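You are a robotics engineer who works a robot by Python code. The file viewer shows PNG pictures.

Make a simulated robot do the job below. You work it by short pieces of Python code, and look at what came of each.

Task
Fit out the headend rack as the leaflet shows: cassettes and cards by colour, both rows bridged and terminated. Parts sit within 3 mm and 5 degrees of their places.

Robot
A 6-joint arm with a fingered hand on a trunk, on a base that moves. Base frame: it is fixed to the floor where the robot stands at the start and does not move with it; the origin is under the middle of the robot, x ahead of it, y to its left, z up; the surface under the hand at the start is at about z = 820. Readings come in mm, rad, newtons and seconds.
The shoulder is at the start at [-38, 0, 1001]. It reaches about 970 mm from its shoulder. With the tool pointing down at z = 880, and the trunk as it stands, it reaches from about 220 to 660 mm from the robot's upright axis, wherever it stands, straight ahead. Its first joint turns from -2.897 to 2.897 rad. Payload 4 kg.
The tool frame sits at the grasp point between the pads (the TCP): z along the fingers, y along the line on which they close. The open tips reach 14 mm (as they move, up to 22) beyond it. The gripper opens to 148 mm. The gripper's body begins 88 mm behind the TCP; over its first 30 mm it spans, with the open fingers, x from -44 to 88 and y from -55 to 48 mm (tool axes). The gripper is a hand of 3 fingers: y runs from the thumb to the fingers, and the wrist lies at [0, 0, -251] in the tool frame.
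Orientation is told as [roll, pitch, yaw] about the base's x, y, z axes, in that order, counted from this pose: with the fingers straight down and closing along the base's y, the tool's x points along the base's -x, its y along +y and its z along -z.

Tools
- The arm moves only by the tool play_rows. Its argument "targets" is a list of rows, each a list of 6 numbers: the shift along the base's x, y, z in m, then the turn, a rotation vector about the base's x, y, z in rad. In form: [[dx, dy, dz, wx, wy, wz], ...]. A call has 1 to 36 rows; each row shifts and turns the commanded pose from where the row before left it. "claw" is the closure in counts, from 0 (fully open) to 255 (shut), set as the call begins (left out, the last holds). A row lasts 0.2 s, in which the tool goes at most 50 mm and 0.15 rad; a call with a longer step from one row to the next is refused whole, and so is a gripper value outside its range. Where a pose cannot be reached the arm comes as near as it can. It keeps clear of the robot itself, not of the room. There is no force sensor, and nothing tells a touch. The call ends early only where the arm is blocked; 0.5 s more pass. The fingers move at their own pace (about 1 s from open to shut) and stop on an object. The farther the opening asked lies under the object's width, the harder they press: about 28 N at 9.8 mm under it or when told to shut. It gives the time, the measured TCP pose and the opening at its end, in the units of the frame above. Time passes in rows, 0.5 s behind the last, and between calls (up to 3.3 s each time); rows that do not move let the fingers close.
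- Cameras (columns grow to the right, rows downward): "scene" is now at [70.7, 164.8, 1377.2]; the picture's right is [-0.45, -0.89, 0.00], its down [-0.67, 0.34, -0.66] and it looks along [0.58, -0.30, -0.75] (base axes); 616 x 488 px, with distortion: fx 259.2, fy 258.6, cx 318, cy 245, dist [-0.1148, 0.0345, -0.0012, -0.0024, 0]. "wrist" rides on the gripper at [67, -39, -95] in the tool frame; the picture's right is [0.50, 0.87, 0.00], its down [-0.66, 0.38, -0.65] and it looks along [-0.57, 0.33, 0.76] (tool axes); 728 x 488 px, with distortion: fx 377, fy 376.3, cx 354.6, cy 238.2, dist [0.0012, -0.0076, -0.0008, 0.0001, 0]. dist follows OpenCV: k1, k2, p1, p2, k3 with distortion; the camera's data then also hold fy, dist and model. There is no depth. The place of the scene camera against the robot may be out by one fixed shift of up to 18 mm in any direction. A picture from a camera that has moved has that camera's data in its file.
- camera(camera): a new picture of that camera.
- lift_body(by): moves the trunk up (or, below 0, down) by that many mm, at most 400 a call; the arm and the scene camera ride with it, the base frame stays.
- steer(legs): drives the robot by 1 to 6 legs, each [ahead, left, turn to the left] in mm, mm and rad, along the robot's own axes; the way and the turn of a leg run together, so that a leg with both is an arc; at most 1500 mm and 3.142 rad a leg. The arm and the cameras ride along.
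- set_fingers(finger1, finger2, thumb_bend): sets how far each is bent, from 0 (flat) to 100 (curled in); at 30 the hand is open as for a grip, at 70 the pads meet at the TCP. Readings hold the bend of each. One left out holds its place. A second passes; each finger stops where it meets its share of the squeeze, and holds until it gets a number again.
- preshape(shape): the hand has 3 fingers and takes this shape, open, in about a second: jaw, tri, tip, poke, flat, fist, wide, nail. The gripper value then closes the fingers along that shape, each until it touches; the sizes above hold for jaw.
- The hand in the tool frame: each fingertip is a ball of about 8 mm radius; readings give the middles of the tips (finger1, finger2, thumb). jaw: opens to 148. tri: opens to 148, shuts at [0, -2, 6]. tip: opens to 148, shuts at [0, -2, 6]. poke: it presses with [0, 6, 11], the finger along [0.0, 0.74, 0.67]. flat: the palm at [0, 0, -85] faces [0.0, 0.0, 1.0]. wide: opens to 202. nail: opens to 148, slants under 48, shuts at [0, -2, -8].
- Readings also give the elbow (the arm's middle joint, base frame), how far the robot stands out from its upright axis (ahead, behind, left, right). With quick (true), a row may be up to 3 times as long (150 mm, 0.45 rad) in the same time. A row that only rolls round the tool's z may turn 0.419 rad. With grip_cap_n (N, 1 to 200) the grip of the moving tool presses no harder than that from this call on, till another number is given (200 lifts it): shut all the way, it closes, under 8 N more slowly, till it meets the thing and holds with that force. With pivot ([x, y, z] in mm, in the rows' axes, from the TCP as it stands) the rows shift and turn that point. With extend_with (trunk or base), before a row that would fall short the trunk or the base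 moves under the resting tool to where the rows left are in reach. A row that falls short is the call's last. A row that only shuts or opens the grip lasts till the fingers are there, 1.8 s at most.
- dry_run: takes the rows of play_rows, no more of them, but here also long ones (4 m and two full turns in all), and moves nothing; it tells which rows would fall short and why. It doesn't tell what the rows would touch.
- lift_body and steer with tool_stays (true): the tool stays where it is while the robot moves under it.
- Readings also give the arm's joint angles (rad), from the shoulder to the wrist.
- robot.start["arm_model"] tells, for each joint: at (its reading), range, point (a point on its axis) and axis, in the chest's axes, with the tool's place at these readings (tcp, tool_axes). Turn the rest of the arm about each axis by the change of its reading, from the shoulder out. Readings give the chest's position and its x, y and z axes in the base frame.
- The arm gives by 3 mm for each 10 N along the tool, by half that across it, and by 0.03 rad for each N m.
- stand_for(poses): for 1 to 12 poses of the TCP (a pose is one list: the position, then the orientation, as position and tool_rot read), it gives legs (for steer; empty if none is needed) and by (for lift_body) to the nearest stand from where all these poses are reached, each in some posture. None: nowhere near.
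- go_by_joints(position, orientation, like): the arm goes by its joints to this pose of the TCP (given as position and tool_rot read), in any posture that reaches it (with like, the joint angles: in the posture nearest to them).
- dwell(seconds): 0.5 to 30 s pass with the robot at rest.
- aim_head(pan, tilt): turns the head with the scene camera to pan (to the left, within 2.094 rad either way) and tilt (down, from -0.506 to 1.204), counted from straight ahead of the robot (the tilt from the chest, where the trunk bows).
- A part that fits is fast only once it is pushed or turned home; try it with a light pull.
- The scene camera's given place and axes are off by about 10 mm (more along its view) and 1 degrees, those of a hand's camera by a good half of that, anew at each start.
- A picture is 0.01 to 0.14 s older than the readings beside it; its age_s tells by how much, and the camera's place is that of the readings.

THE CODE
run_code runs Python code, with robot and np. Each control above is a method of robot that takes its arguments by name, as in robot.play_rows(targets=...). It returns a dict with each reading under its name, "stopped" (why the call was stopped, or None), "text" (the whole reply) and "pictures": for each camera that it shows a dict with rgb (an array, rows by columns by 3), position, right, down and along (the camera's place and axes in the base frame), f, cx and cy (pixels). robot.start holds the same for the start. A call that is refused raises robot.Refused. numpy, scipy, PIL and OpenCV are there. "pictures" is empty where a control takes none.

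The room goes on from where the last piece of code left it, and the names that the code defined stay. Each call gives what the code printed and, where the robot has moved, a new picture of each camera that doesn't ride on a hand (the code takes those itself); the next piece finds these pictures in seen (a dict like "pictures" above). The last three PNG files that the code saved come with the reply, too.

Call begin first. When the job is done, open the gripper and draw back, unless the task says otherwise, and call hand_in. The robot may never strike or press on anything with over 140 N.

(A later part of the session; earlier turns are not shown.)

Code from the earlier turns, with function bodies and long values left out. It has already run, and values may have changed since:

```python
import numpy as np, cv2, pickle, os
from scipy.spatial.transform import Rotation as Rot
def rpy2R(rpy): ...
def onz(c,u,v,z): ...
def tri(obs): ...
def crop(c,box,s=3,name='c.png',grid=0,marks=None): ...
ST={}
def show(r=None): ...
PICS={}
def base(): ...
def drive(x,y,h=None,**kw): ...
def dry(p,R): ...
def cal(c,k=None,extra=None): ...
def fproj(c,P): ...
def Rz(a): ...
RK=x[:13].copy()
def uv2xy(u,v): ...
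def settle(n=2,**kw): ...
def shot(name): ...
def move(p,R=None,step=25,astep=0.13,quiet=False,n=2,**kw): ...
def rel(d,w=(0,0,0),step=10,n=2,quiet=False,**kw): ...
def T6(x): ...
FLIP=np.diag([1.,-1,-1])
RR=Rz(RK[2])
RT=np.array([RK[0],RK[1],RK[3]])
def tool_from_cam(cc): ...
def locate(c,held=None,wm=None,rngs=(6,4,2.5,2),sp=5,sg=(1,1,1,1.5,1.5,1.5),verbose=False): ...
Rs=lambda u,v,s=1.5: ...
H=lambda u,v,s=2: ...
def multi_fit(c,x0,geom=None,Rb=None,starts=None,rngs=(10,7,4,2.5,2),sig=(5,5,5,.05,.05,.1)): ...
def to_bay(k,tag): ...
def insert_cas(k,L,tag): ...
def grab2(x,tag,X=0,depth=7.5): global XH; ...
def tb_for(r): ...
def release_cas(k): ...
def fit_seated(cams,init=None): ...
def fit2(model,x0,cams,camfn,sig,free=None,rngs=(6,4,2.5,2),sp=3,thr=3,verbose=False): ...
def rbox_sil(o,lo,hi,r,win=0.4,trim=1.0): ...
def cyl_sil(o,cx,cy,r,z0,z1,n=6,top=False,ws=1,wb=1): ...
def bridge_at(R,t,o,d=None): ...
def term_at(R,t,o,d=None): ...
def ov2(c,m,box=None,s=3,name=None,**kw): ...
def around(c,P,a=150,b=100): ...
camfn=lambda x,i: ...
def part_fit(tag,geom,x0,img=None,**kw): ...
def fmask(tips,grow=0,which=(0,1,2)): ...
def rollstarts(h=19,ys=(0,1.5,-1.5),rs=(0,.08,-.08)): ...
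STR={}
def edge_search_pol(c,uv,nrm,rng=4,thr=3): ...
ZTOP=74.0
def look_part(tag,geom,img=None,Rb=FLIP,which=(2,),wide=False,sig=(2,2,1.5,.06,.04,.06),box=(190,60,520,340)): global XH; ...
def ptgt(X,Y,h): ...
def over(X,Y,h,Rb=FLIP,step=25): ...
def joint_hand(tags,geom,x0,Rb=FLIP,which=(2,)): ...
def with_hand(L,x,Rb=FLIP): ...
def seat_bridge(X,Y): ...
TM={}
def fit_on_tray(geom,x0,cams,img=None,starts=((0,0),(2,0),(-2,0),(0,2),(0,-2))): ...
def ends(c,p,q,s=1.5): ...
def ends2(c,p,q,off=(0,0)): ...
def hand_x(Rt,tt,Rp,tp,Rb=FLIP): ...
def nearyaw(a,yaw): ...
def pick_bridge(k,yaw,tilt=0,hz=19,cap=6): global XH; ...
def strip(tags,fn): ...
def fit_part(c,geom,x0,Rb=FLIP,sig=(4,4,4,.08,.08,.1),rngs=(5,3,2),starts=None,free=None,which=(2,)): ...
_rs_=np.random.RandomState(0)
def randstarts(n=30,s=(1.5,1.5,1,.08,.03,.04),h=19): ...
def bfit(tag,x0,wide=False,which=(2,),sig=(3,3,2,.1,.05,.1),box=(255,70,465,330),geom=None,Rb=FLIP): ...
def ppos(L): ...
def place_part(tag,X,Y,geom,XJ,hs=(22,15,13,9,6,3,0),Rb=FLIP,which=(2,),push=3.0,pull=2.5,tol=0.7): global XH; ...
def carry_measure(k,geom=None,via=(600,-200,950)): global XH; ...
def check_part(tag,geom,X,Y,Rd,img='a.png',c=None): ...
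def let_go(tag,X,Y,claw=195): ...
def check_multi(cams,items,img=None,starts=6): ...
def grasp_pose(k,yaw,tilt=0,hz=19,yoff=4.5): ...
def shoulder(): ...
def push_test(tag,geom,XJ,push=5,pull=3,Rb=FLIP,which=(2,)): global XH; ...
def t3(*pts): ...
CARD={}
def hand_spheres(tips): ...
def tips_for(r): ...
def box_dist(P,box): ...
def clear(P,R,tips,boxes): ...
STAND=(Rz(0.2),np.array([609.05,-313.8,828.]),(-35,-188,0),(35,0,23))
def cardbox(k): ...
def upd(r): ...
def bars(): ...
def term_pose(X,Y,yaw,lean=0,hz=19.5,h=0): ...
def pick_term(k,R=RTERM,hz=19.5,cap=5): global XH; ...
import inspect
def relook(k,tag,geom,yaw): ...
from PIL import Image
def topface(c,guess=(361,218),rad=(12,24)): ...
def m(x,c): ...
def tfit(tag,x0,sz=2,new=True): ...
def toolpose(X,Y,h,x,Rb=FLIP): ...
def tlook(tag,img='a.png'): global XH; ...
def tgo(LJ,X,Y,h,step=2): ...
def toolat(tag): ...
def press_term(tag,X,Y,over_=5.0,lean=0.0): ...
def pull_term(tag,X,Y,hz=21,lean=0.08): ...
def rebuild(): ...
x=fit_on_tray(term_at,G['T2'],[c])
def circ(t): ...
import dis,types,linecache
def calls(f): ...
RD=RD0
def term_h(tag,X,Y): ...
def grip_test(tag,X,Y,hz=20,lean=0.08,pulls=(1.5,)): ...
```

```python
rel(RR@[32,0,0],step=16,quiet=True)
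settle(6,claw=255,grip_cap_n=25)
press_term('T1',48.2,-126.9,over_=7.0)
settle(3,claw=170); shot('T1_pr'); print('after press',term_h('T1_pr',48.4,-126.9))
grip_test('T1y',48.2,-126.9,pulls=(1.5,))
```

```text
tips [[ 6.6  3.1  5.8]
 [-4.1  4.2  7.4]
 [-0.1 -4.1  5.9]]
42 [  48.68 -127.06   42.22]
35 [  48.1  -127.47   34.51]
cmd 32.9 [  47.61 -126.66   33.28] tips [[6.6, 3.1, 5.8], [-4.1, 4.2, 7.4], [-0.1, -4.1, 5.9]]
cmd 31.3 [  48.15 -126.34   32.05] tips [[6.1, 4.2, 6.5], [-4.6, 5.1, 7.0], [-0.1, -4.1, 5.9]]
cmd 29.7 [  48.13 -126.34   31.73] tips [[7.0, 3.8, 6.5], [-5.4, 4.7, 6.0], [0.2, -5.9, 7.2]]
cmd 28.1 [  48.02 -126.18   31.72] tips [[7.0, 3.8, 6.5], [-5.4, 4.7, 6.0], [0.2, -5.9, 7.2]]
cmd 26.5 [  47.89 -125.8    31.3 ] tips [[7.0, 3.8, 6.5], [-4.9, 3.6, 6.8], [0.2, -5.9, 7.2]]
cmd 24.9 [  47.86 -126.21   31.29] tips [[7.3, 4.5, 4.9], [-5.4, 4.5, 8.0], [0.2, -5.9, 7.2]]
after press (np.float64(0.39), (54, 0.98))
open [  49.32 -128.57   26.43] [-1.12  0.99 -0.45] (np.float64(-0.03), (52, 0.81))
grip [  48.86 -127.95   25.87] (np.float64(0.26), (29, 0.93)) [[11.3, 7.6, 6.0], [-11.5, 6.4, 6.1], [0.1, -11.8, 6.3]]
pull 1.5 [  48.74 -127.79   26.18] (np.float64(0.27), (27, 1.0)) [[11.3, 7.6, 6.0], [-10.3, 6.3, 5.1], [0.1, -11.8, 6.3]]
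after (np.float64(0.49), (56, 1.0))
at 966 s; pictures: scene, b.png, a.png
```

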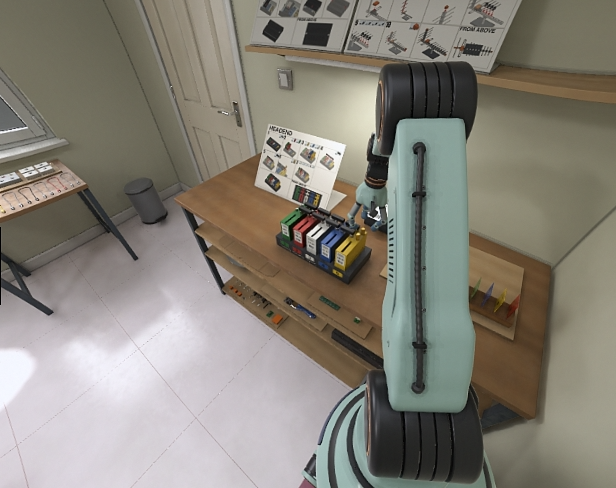

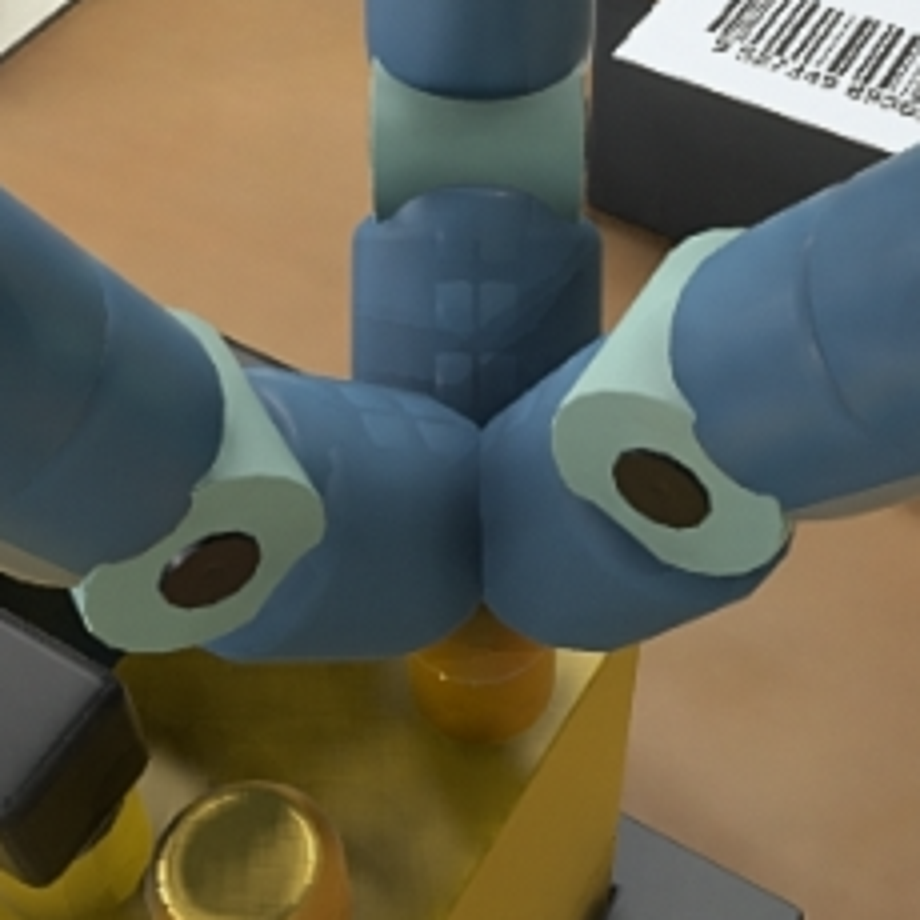

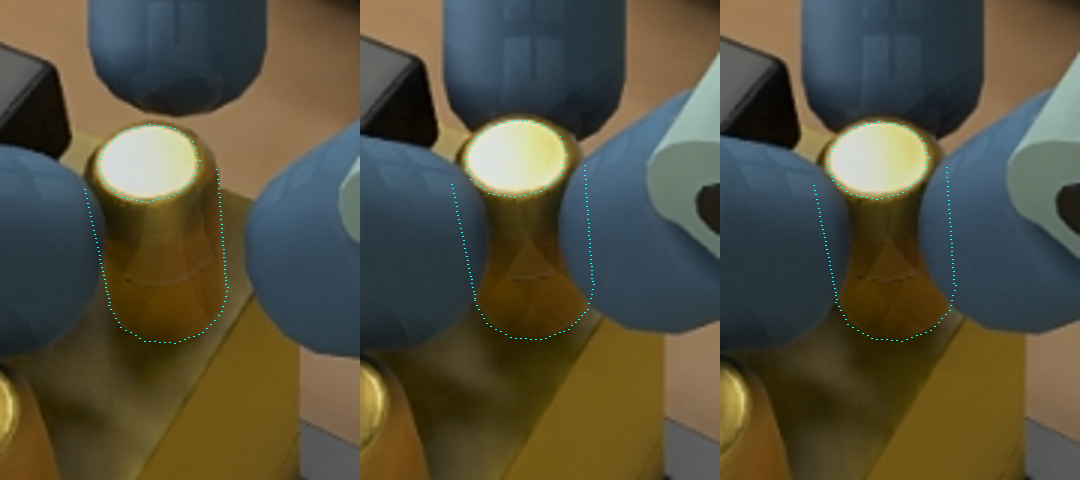

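```python
move(ST['p']+[0,0,35],step=20,quiet=True,claw=0); settle(4)
cams=[]
for i,(tg,yaw,d) in enumerate([((25,-80),0.175,70),((25,-60),-0.6,80),((25,-10),0.6,80),((25,-10),-0.4,80)]):
    T=RT+RR@[tg[0],tg[1],ZTOP+15]; R=rpy2R([0,0,yaw])
    P=np.r_[T[:2],RT[2]+ZTOP+d]+R@[25,-15,0]
    print(P, dry(P,R) if False else '')
    move(P,R,step=25,quiet=True); cams.append(shot('chk%d'%i))
show()
items=[(bridge_at,X,Y,RR@Rz(-np.pi/2)) for X in (48,16) for Y in (-87,-29,29)]+[(term_at,48,-127,RD),(term_at,16,-127,RD)]
check_multi(cams,items,('a.png',2))
```

```text
[ 452.2    22.31 1012.96] 
[ 441.62   62.86 1022.96] 
[ 449.84   83.87 1022.96] 
[ 433.14  106.28 1022.96] 
t 975.6 p [433.9, 105.5, 1021.8] rot [-0.007, -0.004, -0.405] w 147.7 bend [30.0, 30.0, 30.0] q [0.745, 0.686, 0.0, 1.306, 0.066, 1.086, -0.227]
(48, -87) off [ 1.12 -0.06 -0.03] deg [ 0.18 -2.55 -0.04] (433, 0.91)
(48, -29) off [ 0.99 -0.11 -0.06] deg [-0.04 -2.06 -0.4 ] (383, 0.92)
(48, 29) off [ 1.29  0.31 -0.15] deg [-0.68 -1.59 -0.89] (328, 0.96)
(16, -87) off [0.88 0.14 0.07] deg [ 0.7  -1.68  0.3 ] (397, 0.86)
(16, -29) off [ 0.8  -0.01  0.14] deg [-0.13 -1.75  0.18] (365, 0.88)
(16, 29) off [0.72 0.22 0.59] deg [-0.57 -0.95 -0.11] (340, 0.91)
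(48, -127) off [0.17 0.21 1.03] deg [ 0.42 -0.09 -0.4 ] (120, 0.9)
(16, -127) off [0.22 0.14 1.05] deg [ 0.27 -0.51 -0.01] (107, 0.94)
at 976 s; pictures: scene, a.png
```

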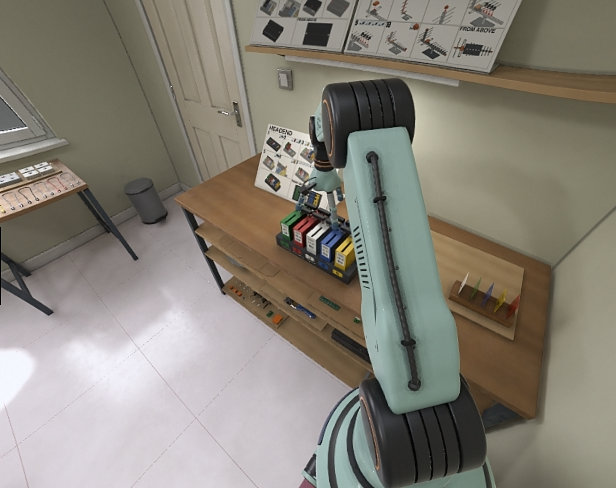

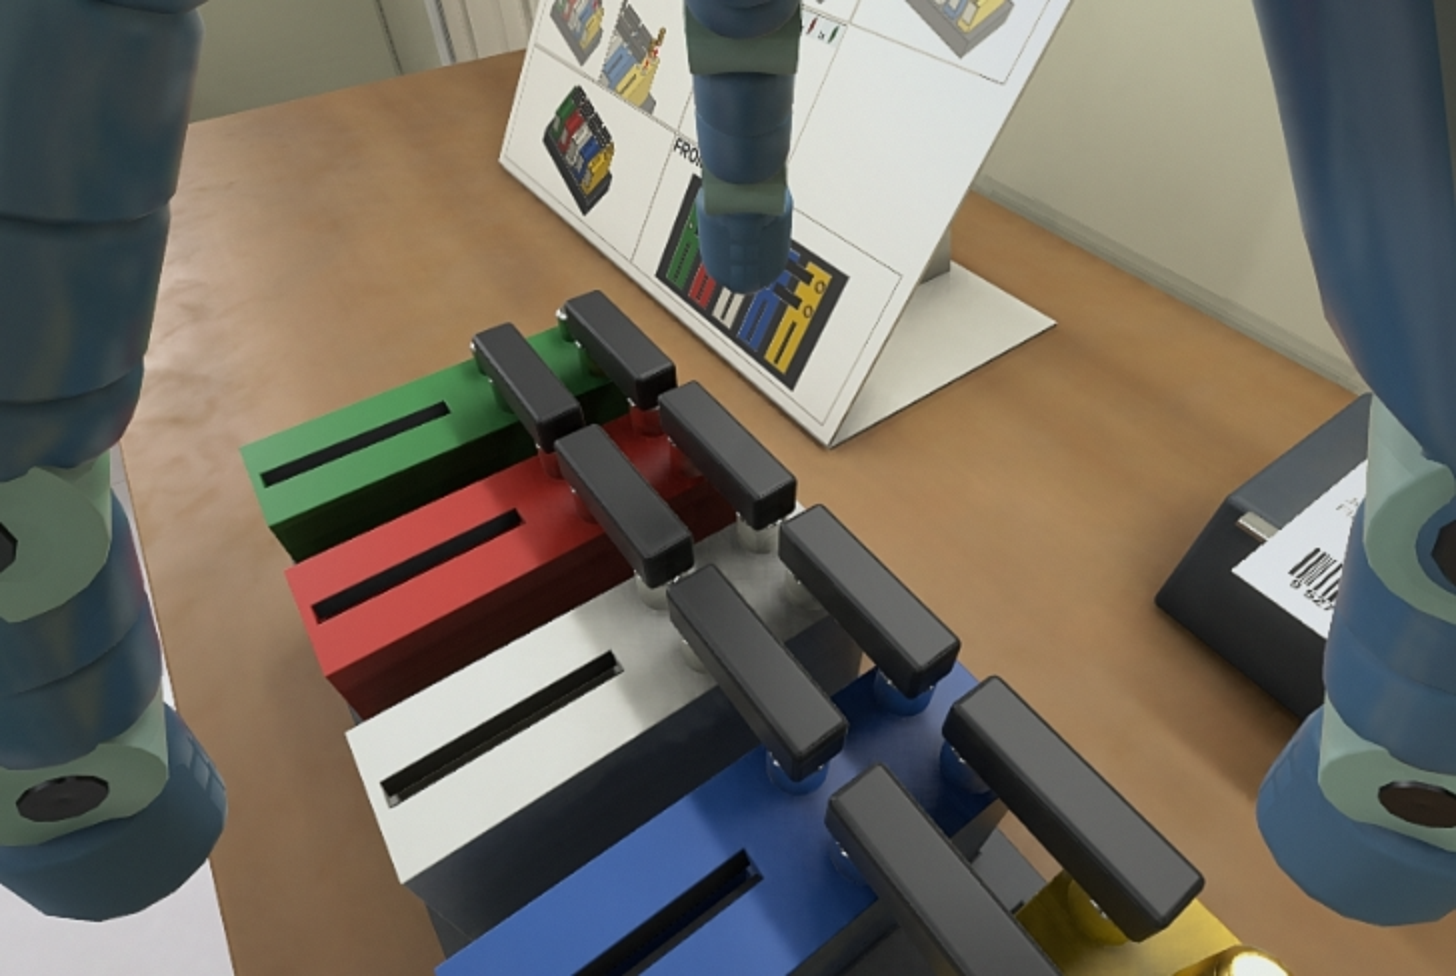

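```python
R=rpy2R([0,0,RK[2]-0.524]); camp=np.array([60.6,-37,-89.1])
for i,(X,Y,h) in enumerate([(-75,0,138),(-45,0,138)]):
    C=RT+RR@[X,Y,ZTOP+h]; P=C-R@camp; print(RR.T@(P-RT)-[0,0,ZTOP])
    move(P,R,step=20,quiet=True); c=shot('slot%d'%i); cc=locate(c)[0]; print('cam',RR.T@(cc['position']-RT)-[0,0,ZTOP])
    uv=fproj(cc,np.array([RT+RR@[x_,Y,ZTOP] for x_ in (-62,-4)])); print(uv)
    u,v=np.array(uv)[:,:2].mean(0); box=(int(u-40),int(v-100),int(u+40),int(v+100))
    im=np.array(crop(c,box,5,None).rotate(180)).astype(float); im=(255*(im/255)**0.55).astype(np.uint8); STR['slot%d'%i]=Image.fromarray(im)
strip(['slot0','slot1'],'a.png')
```

```text
[-4.02  1.71 48.9 ]
cam [-75.94   2.11 138.14]
[[344.9  -27.67]
 [346.89 147.92]]
[25.98  1.71 48.9 ]
cam [-43.54   0.28 138.22]
[[ 351.09 -185.25]
 [ 351.34   62.23]]
at 978 s; pictures: scene, a.png
```

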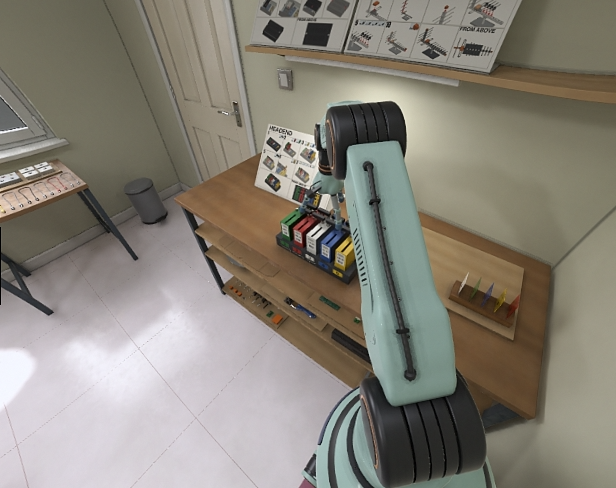

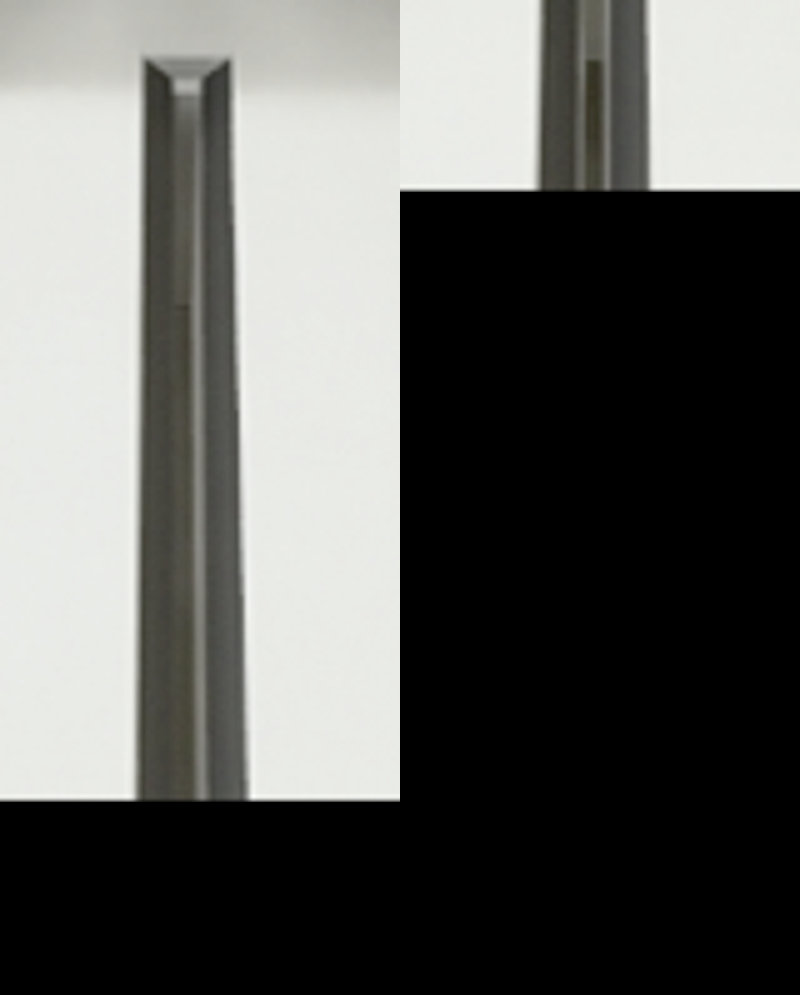

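```python
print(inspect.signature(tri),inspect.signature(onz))
c0=locate(PICS['slot0'])[0]; c1=locate(PICS['slot1'])[0]
def prof(c,u,v0,v1):
    g=c['rgb'][v0:v1,u-1:u+1].astype(float).mean(1); return g
def ray(c,u,v):
    d=np.array(c['along'])+np.array(c['right'])*(u-c['cx'])/c['f']+np.array(c['down'])*(v-c['cy'])/c['fy']; return RR.T@(c['position']-RT)-[0,0,ZTOP],RR.T@d
def isect(a,b):
    (p,d),(q,e)=a,b; A=np.array([[d[0],-e[0]],[d[2],-e[2]]]); s=np.linalg.solve(A,[q[0]-p[0],q[2]-p[2]]); return p+d*s[0]
print('floor corner',isect(ray(c0,348,98.5),ray(c1,351,25.5)))
im0=np.array(crop(PICS['slot0'],(332,130,362,155),20,None).rotate(180)).astype(float); im1=np.array(crop(PICS['slot1'],(336,45,366,70),20,None).rotate(180)).astype(float)
Image.fromarray((255*(np.concatenate([im0,im1],1)/255)**.6).astype(np.uint8)).save('a.png')
for n in ['cardbox','cas_at','rect_edges','box_edges','fmask','hand_spheres','fit2','locate','corr','world_model']:
    f=globals()[n]; fn=f.__code__.co_filename; ln=f.__code__.co_firstlineno
    L_=linecache.cache[fn][2]; out=[L_[ln-1]]
    for l in L_[ln:]:
        if l.strip() and not l.startswith(' '): break
        out.append(l)
    print(''.join(out))
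print(CARD,STAND)
```

```text
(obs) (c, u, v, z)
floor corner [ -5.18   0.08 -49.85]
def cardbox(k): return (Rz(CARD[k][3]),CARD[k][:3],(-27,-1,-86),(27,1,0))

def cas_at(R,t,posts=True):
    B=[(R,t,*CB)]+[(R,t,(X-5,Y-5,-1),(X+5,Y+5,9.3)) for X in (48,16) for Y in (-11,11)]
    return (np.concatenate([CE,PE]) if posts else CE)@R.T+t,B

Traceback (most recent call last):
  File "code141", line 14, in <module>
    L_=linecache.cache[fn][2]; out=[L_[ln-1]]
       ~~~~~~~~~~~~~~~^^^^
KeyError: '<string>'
at 978 s; pictures: a.png
```

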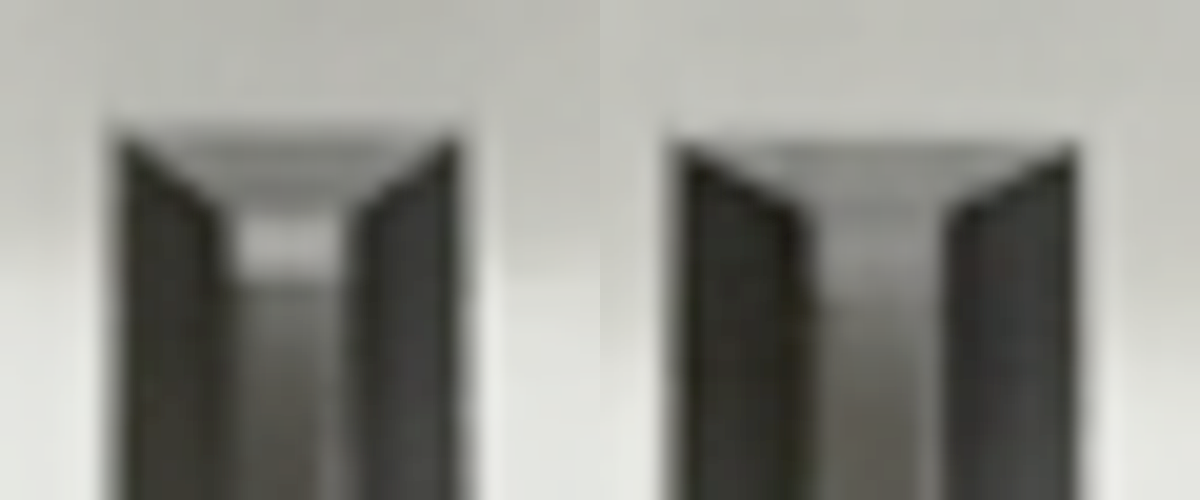

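```python
def srcof(n):
    f=globals()[n]; fn=f.__code__.co_filename; ln=f.__code__.co_firstlineno
    if fn not in linecache.cache: return n+str(inspect.signature(f))+' (no source)\n'
    L_=linecache.cache[fn][2]; out=[L_[ln-1]]
    for l in L_[ln:]:
        if l.strip() and not l.startswith(' '): break
        out.append(l)
    return ''.join(out)
for n in ['rect_edges','box_edges','fmask','hand_spheres','fit2','locate','corr','world_model','ov2','cal','randstarts','box_dist']: print(srcof(n))
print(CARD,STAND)
```

```text
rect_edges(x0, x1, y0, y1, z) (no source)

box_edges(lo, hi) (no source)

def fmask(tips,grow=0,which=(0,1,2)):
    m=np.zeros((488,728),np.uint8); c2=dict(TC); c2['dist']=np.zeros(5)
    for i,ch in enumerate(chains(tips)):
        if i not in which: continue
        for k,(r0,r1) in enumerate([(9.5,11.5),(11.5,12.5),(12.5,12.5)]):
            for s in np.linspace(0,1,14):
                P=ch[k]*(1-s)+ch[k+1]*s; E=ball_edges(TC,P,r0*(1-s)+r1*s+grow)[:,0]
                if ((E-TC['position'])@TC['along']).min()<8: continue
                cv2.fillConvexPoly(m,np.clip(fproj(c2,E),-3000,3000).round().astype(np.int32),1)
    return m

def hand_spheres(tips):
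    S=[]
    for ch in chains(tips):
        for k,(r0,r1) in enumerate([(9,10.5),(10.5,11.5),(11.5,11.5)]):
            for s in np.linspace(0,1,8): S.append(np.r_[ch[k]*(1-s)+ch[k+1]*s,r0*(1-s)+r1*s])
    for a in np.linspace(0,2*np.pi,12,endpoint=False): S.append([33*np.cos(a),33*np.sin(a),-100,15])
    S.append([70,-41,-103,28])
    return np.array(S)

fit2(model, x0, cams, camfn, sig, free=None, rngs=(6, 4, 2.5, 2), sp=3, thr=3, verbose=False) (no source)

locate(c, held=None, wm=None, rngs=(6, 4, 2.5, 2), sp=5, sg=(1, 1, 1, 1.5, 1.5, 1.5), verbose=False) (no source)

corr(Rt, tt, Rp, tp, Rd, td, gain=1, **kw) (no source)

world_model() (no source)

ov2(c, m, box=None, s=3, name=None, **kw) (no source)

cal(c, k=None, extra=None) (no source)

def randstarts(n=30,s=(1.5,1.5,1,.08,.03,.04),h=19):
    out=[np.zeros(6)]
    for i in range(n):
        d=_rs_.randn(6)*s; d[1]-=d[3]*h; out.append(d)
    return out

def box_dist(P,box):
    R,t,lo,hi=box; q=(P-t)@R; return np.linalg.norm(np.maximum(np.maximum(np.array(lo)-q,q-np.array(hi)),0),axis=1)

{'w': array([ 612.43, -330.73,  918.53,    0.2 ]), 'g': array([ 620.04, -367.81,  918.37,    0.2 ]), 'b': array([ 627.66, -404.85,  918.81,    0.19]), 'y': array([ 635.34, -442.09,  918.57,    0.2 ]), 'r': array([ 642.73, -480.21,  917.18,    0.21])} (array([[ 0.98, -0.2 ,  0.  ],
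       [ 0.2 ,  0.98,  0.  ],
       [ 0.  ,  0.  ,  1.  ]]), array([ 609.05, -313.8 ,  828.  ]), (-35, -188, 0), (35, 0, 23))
at 978 s; pictures: none, as the robot has not moved
```

```python
move(ST['p']+[0,0,30],step=30,quiet=True,n=0); move([560,-150,1025],[0,0,0.2],step=35,quiet=True,n=0)
RC=rpy2R([0,0,0.2])
move([630,-420,1000],RC,step=35,quiet=True); shot('cd0')
move([645,-490,975],RC,step=20,quiet=True); shot('cd1')
move([650,-515,950],RC,step=20,quiet=True); shot('cd2'); show()
crop(PICS['cd0'],(0,0,728,488),2,None).rotate(180).save('a.png'); crop(PICS['cd2'],(0,0,728,488),2,None).rotate(180).save('b.png')
```

```text
t 985.2 p [649.5, -514.0, 949.5] rot [0.001, 0.002, 0.194] w 147.7 bend [30.0, 30.0, 30.0] q [1.927, 0.787, 0.0, 1.546, 0.117, 0.845, -2.059]
at 985 s; pictures: scene, a.png, b.png
```

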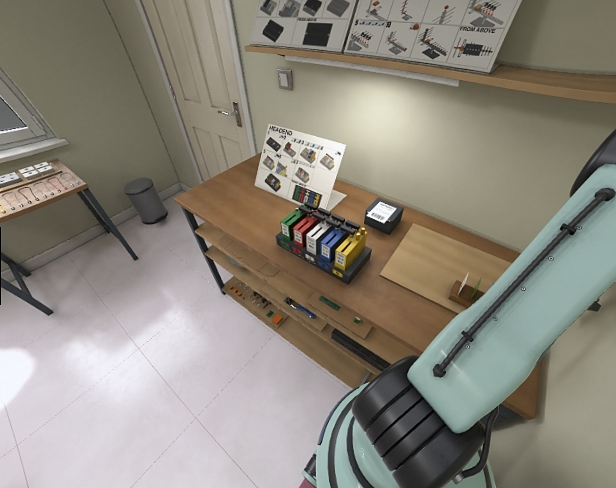

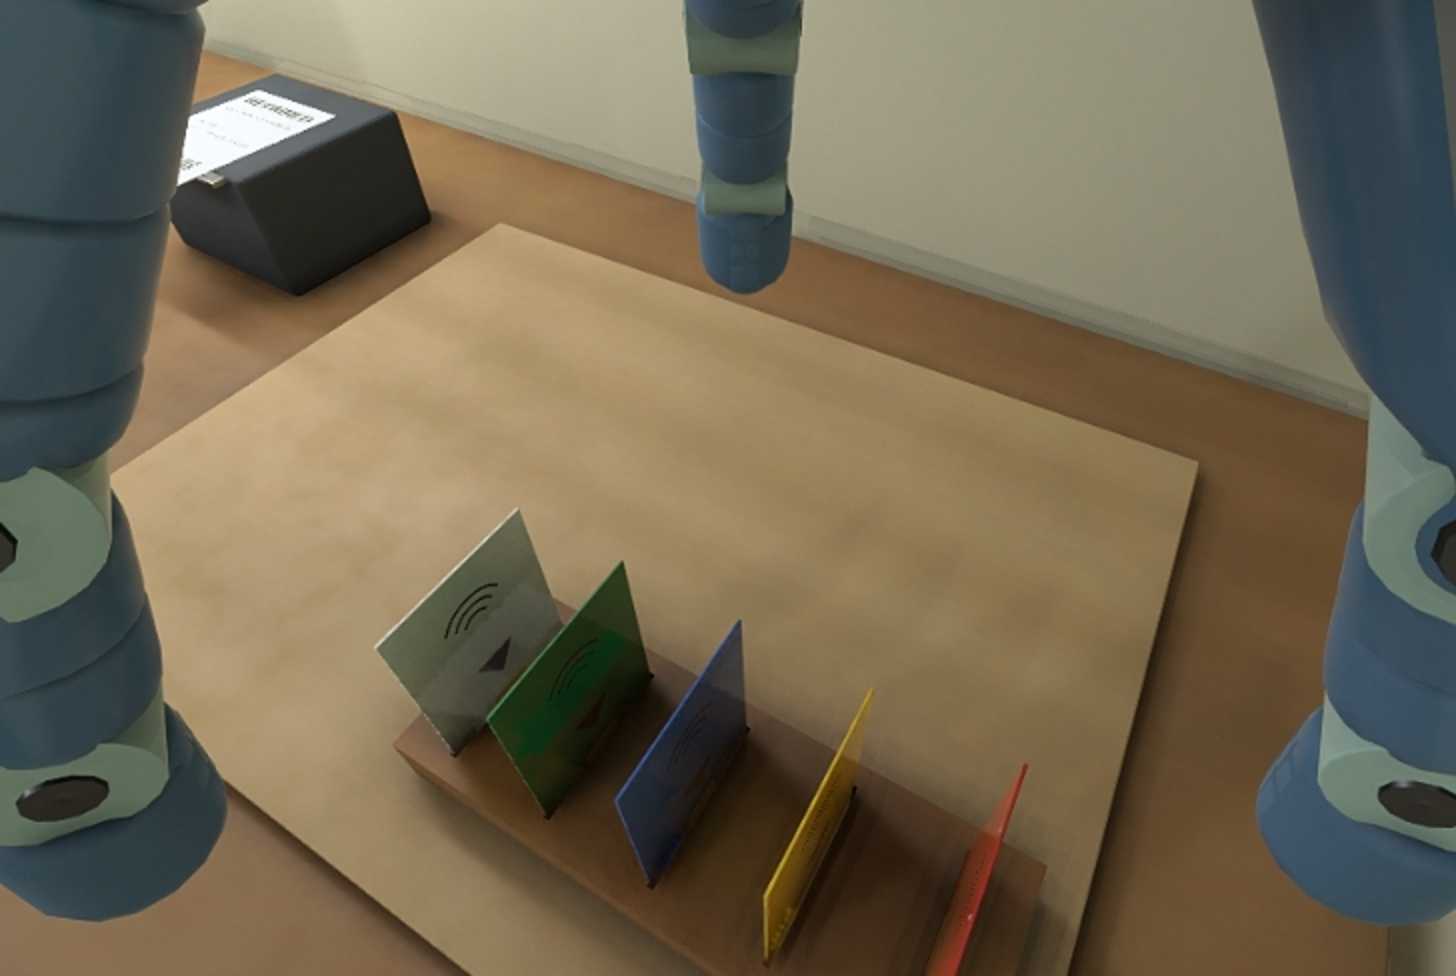

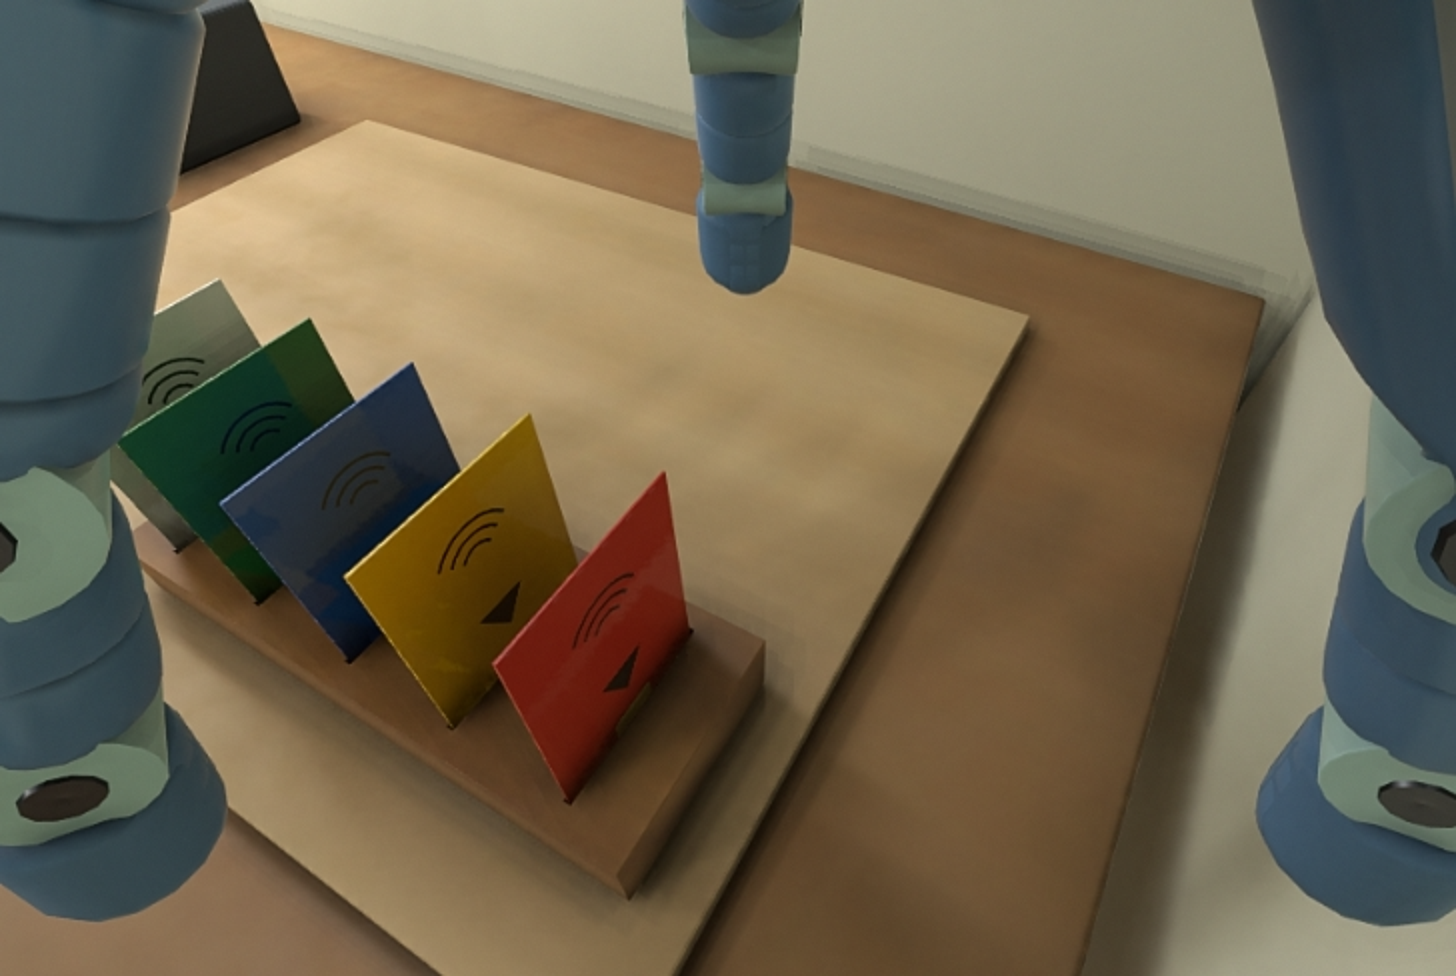

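```python
move([640,-470,990],RC,step=20,quiet=True,n=0)
move([660,-400,985],[0,0,-0.9],step=20,quiet=True); shot('cd3')
move([640,-310,960],[0,0,-1.1],step=20,quiet=True); shot('cd4'); show()
CD=np.array([54,86,1.6])
def card_at(R,t,cam,zmin=0):
    W,Hc,T=CD; q=R.T@(np.array(cam)-t); s=np.sign(q[1]); yn,yf=s*T/2,-s*T/2; E=[];w=[]
    def add(a,b,vis):
        f=lambda p,y:[p[0],y,p[1]]
        if vis: E.append([f(a,yf),f(b,yf)]); w.append(1); E.append([f(a,yn),f(b,yn)]); w.append(.4)
        else: E.append([f(a,yn),f(b,yn)]); w.append(1)
    add((-W/2,Hc),(W/2,Hc),q[2]>Hc); add((-W/2,zmin),(-W/2,Hc),q[0]<-W/2); add((W/2,zmin),(W/2,Hc),q[0]>W/2)
    if zmin==0: add((-W/2,0),(W/2,0),q[2]<0)
    return np.array(E,float)@R.T+t,[(R,t,(-W/2+.3,-T/2+.3,.3),(W/2-.3,T/2-.3,Hc-.3))],np.array(w,float)
KS='wgbyr'; tags=['cd0','cd1','cd2','cd3','cd4']; cams=[dict(PICS[t]) for t in tags]
for c in cams: c['mask']=fmask(c['tips'],1)
def cpose(v): return Rz(v[3])@Rot.from_rotvec([v[4],v[5],0]).as_matrix(),None
def card_from_top(v):
    R=Rz(v[3])@Rot.from_rotvec([v[4],v[5],0]).as_matrix(); return R,v[:3]-R@[0,0,CD[1]]
def m(x,c):
    CD[0],CD[2]=x[30],x[31]; ms=[card_at(*card_from_top(x[6*i:6*i+6]),c['position'],22) for i in range(5)]
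    return np.concatenate([a[0] for a in ms]),sum([a[1] for a in ms],[]),np.concatenate([a[2] for a in ms])
x0=np.r_[np.concatenate([np.r_[CARD[k],0,0] for k in KS]),54,1.6,np.zeros(30)]
camfn=lambda x,i:cal(cams[i],None,x[32+6*i:38+6*i])
x=fit2(m,x0,cams,camfn,np.r_[[3,3,2,.04,.05,.02]*5,1,.5,[.6,.6,.6,1.2,1.2,1.2]*5],rngs=(7,5,3,2))
print(x[:30].reshape(5,6).round(3).tolist(),x[30:32],x[32:].reshape(-1,6),fit2.q)
for i,n in ((2,'a.png'),(4,'b.png')): ov2(camfn(x,i),m(x,camfn(x,i)),(0,0,728,488),2).save(n)
```

```text
t 990.4 p [640.3, -310.6, 957.7] rot [-0.001, -0.002, -1.1] w 147.7 bend [30.0, 30.0, 30.0] q [1.564, 0.707, 0.0, 1.609, 0.124, 0.829, -0.407]
Traceback (most recent call last):
  File "code144", line 24, in <module>
    x=fit2(m,x0,cams,camfn,np.r_[[3,3,2,.04,.05,.02]*5,1,.5,[.6,.6,.6,1.2,1.2,1.2]*5],rngs=(7,5,3,2))
IndexError: index 23 is out of bounds for axis 0 with size 23
at 990 s; pictures: scene
```

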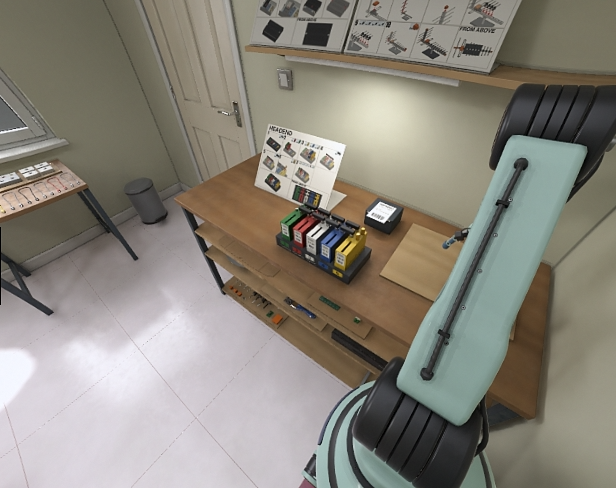

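```python
def card_at(R,t,cam,zmin=0):
    W,Hc,T=CD; q=R.T@(np.array(cam)-t); s=1 if q[1]>0 else -1; yn,yf=s*T/2,-s*T/2; E=[];w=[]
    def add(a,b,vis):
        f=lambda p,y:[p[0],y,p[1]]
        y2=yf if vis else yn
        E.append([f(a,y2),f(b,y2)]); w.append(1 if vis else .6); E.append([f(a,yn),f(b,yn)]); w.append(.4)
    add((-W/2,Hc),(W/2,Hc),q[2]>Hc); add((-W/2,zmin),(-W/2,Hc),q[0]<-W/2); add((W/2,zmin),(W/2,Hc),q[0]>W/2)
    if zmin==0: add((-W/2,0),(W/2,0),q[2]<0)
    return np.array(E,float)@R.T+t,[(R,t,(-W/2+.3,-T/2+.3,.3),(W/2-.3,T/2-.3,Hc-.3))],np.array(w,float)
x=fit2(m,x0,cams,camfn,np.r_[[3,3,2,.04,.05,.02]*5,1,.5,[.6,.6,.6,1.2,1.2,1.2]*5],rngs=(7,5,3,2))
print(x[:30].reshape(5,6).round(3).tolist(),x[30:32],x[32:].reshape(-1,6),fit2.q)
for i,n in ((2,'a.png'),(4,'b.png')): ov2(camfn(x,i),m(x,camfn(x,i)),(0,0,728,488),2).save(n)
```

```text
[[612.572, -331.568, 918.584, 0.206, -0.015, -0.003], [620.143, -368.601, 918.75, 0.207, -0.017, -0.005], [627.737, -405.309, 919.43, 0.197, -0.033, -0.001], [635.237, -442.374, 918.95, 0.184, -0.027, 0.0], [643.041, -479.52, 918.702, 0.193, -0.045, 0.002]] [53.99  0.12] [[ 0.78 -0.55  0.56  0.24  0.94  0.37]
 [ 0.07  0.57 -0.46 -0.36  0.55 -0.24]
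 [-0.31 -1.    0.14  0.61 -0.03 -0.08]
 [-0.07 -0.06 -0.47 -0.14 -0.75  0.04]
 [ 0.6   0.88  0.45 -0.87  0.63 -0.14]] (2796, 0.93)
at 990 s; pictures: a.png, b.png
```

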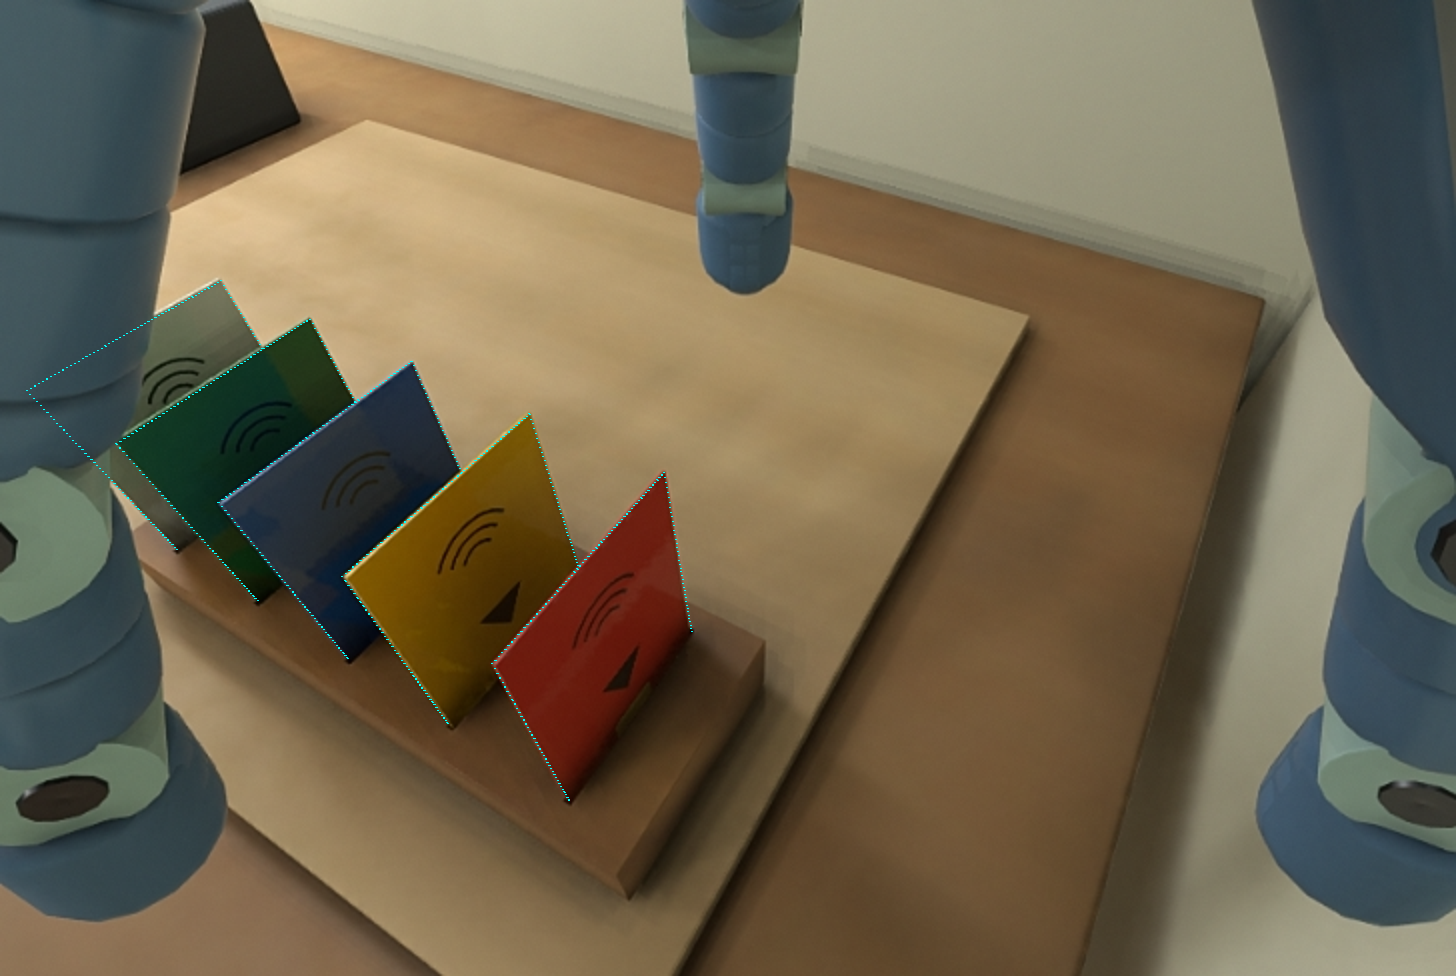

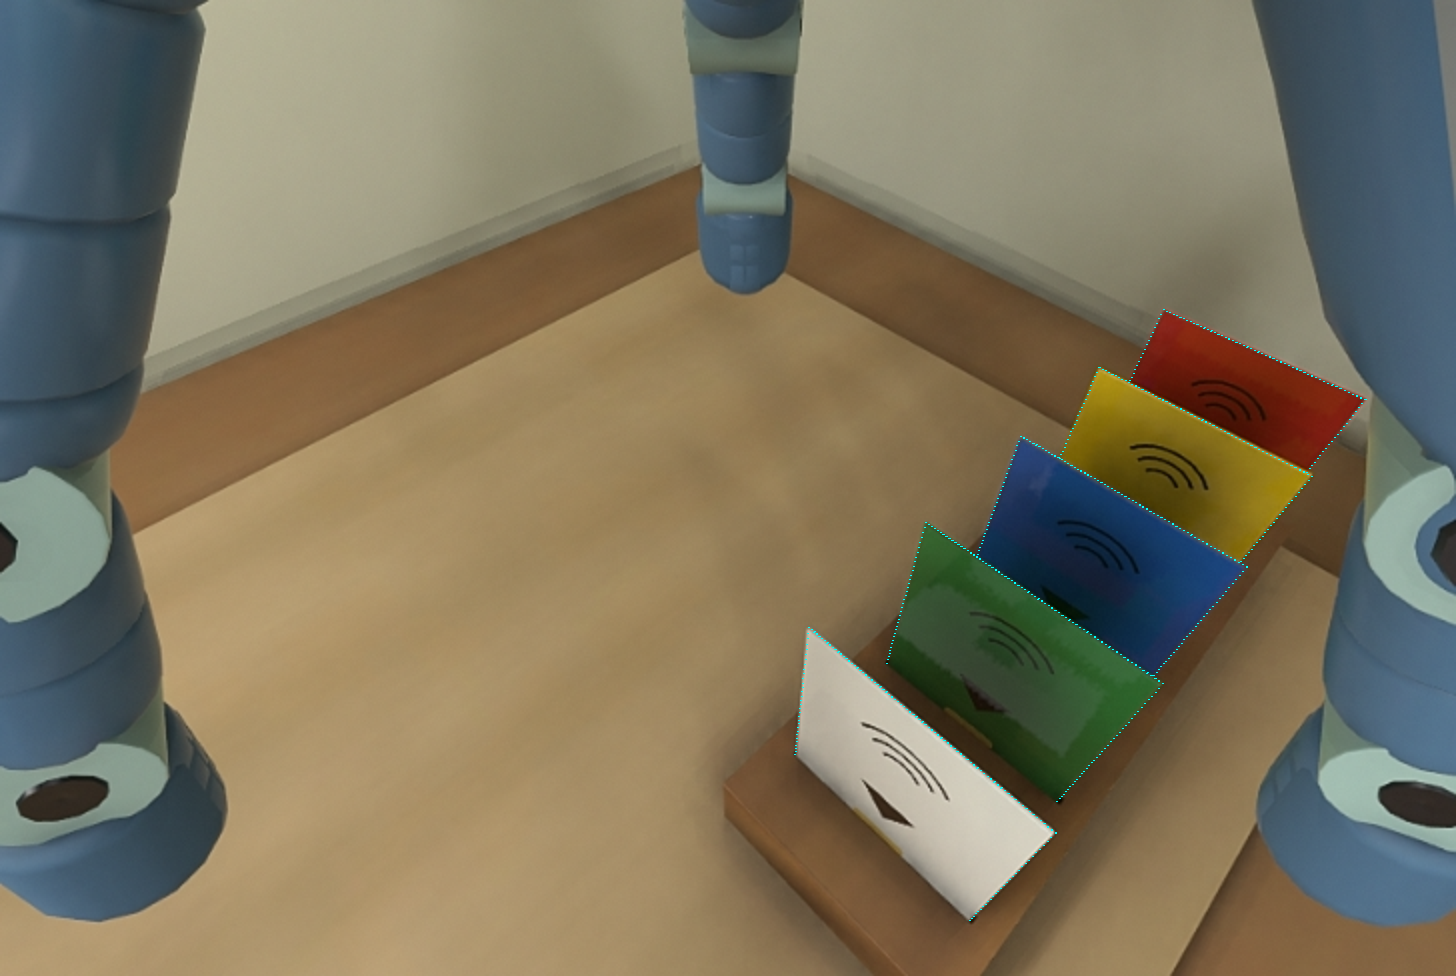

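```python
CT={k:x[6*i:6*i+6].copy() for i,k in enumerate(KS)}; CD[:]=[54,86,1.4]
def card_at(R,t,cam,zmin=0):
    W,Hc,T=CD; q=R.T@(np.array(cam)-t); s=1 if q[1]>0 else -1; yn,yf=s*T/2,-s*T/2; E=[]
    def add(a,b,vis):
        y=yf if vis else yn; E.append([[a[0],y,a[1]],[b[0],y,b[1]]])
    add((-W/2,Hc),(W/2,Hc),q[2]>Hc); add((-W/2,zmin),(-W/2,Hc),q[0]<-W/2); add((W/2,zmin),(W/2,Hc),q[0]>W/2)
    if zmin==0: add((-W/2,0),(W/2,0),q[2]<0)
    return np.array(E,float)@R.T+t,[(R,t,(-W/2+.4,-.15,.4),(W/2-.4,.15,Hc-.4))],np.ones(len(E))
move([640,-330,1000],RC,step=20,quiet=True)
print(srcof('drive'))
xy=uv2xy(-268,-20); print(xy, base())
drive(xy[0],xy[1],1.707); print(base(),shoulder()); show()
def cbox(k): R,t=card_from_top(CT[k]); return (R,t,(-27,-.7,0),(27,.7,86))
def card_grasp(k,dep=13,dy=-2.4,h=0):
    Rc,tc=card_from_top(CT[k]); R=Rz(CT[k][3])@rpy2R([0,0,0]); g=tc+Rc@[0,0,CD[1]-dep]
    return g-R@[0,dy,6]+[0,0,h],R
for r_ in (23,19.5,10):
    P,R=card_grasp('r'); print(r_,clear(P,R,tips_for(r_),[cbox('r'),cbox('y')]))
```

```text
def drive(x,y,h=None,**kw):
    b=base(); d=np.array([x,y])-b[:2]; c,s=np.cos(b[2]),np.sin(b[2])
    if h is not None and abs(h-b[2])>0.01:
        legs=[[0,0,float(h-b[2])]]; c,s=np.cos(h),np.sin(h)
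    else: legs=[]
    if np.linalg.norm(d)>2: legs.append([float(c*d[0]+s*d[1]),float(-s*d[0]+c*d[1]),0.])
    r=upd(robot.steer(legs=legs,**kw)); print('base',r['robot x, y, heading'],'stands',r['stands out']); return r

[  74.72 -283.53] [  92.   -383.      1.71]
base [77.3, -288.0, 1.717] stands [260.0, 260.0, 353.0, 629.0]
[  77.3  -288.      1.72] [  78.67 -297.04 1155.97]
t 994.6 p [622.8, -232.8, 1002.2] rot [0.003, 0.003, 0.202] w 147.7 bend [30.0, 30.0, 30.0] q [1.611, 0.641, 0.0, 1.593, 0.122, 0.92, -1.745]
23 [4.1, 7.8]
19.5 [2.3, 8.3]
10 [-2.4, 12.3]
at 995 s; pictures: scene
```

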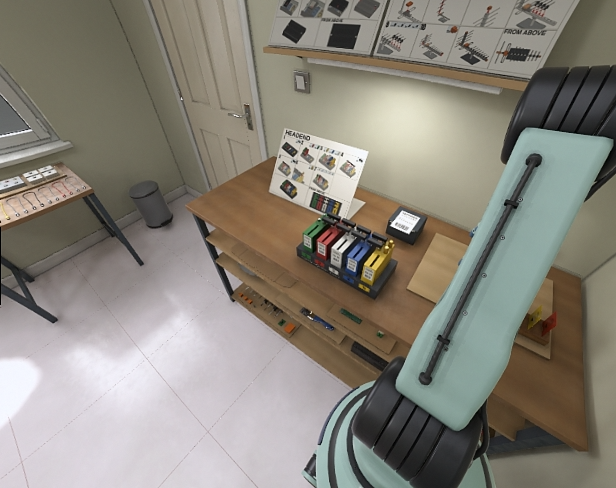

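```python
CBOX=(200,0,520,330)
def cfit(tag,x0,zmin=0,new=True,sig=(3,3,3,.05,.03,.05),wide=False,which=(0,1,2),quiet=False):
    c=shot(tag) if new else PICS[tag]; geom=lambda R,t,cam:card_at(R,t,cam,zmin)
    st=[np.zeros(6)]
    for i in range(24 if wide else 5):
        d=_rs_.randn(6)*np.array([1,1,1,.03,.012,.02])*(1.5 if wide else .5); d[1]-=d[3]*73; d[0]+=d[4]*73; st.append(d)
    x,mm,hc=fit_part(c,geom,x0,sig=sig,starts=st,which=which,rngs=(7,5,3,2))
    R,t=T6(x); top=t+R@FLIP@[0,0,CD[1]]
    if not quiet: print(tag,'bot',x[:3],'top',top,'deg',np.degrees(x[3:]),fit_part.q,c['tips'])
    STR[tag]=ov2(hc,mm,CBOX,1.6); return x
def card_x_pred(k,c):
    Rt,tt=tool_from_cam(cal(c)); Rc,tc=card_from_top(CT[k]); return hand_x(Rt,tt,Rc@Rz(np.pi),tc),Rt,tt
def card_look(k,tag,wide=False):
    c=shot(tag); x0,Rt,tt=card_x_pred(k,c); x=cfit(tag,x0,22,False,sig=(2,2,1.5,.03,.01,.03),wide=wide); print('   vs pred',x[:3]-x0[:3])
    R,t=T6(x); return x,Rt,tt,Rt@R@FLIP@Rz(np.pi),Rt@t+tt
def card_err(Rt,tt,Rc,tc,h,dep=13,dy=-2.4):
    yaw=np.arctan2(Rc[1,0],Rc[0,0]); R=Rz(yaw)@rpy2R([0,0,0]); g=tc+Rc@[0,0,CD[1]-dep]
    return g-R@[0,dy,6]+[0,0,h]-tt,Rot.from_matrix(R@Rt.T).as_rotvec()
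k='r'; P,R=card_grasp(k)
move(P+[0,0,70],R,step=30,claw=200,quiet=True); move(P+[0,0,32],R,step=12,n=4,quiet=True)
x,*LL=card_look(k,'cr_a',True); print(card_err(*LL,0)); strip(['cr_a'],'a.png')
```

```text
cr_a bot [ -0.07  -4.22 113.05] top [-0.19 -1.56 27.09] deg [ 1.77  0.08 -0.24] (74, 92, 0.87) [[21.0, 12.1, 5.9], [-20.6, 11.6, 5.0], [-0.3, -24.7, 5.9]]
   vs pred [-0.96  2.31  1.89]
(array([ -0.02,   0.53, -34.09]), array([-0., -0.,  0.]))
at 999 s; pictures: scene, a.png
```

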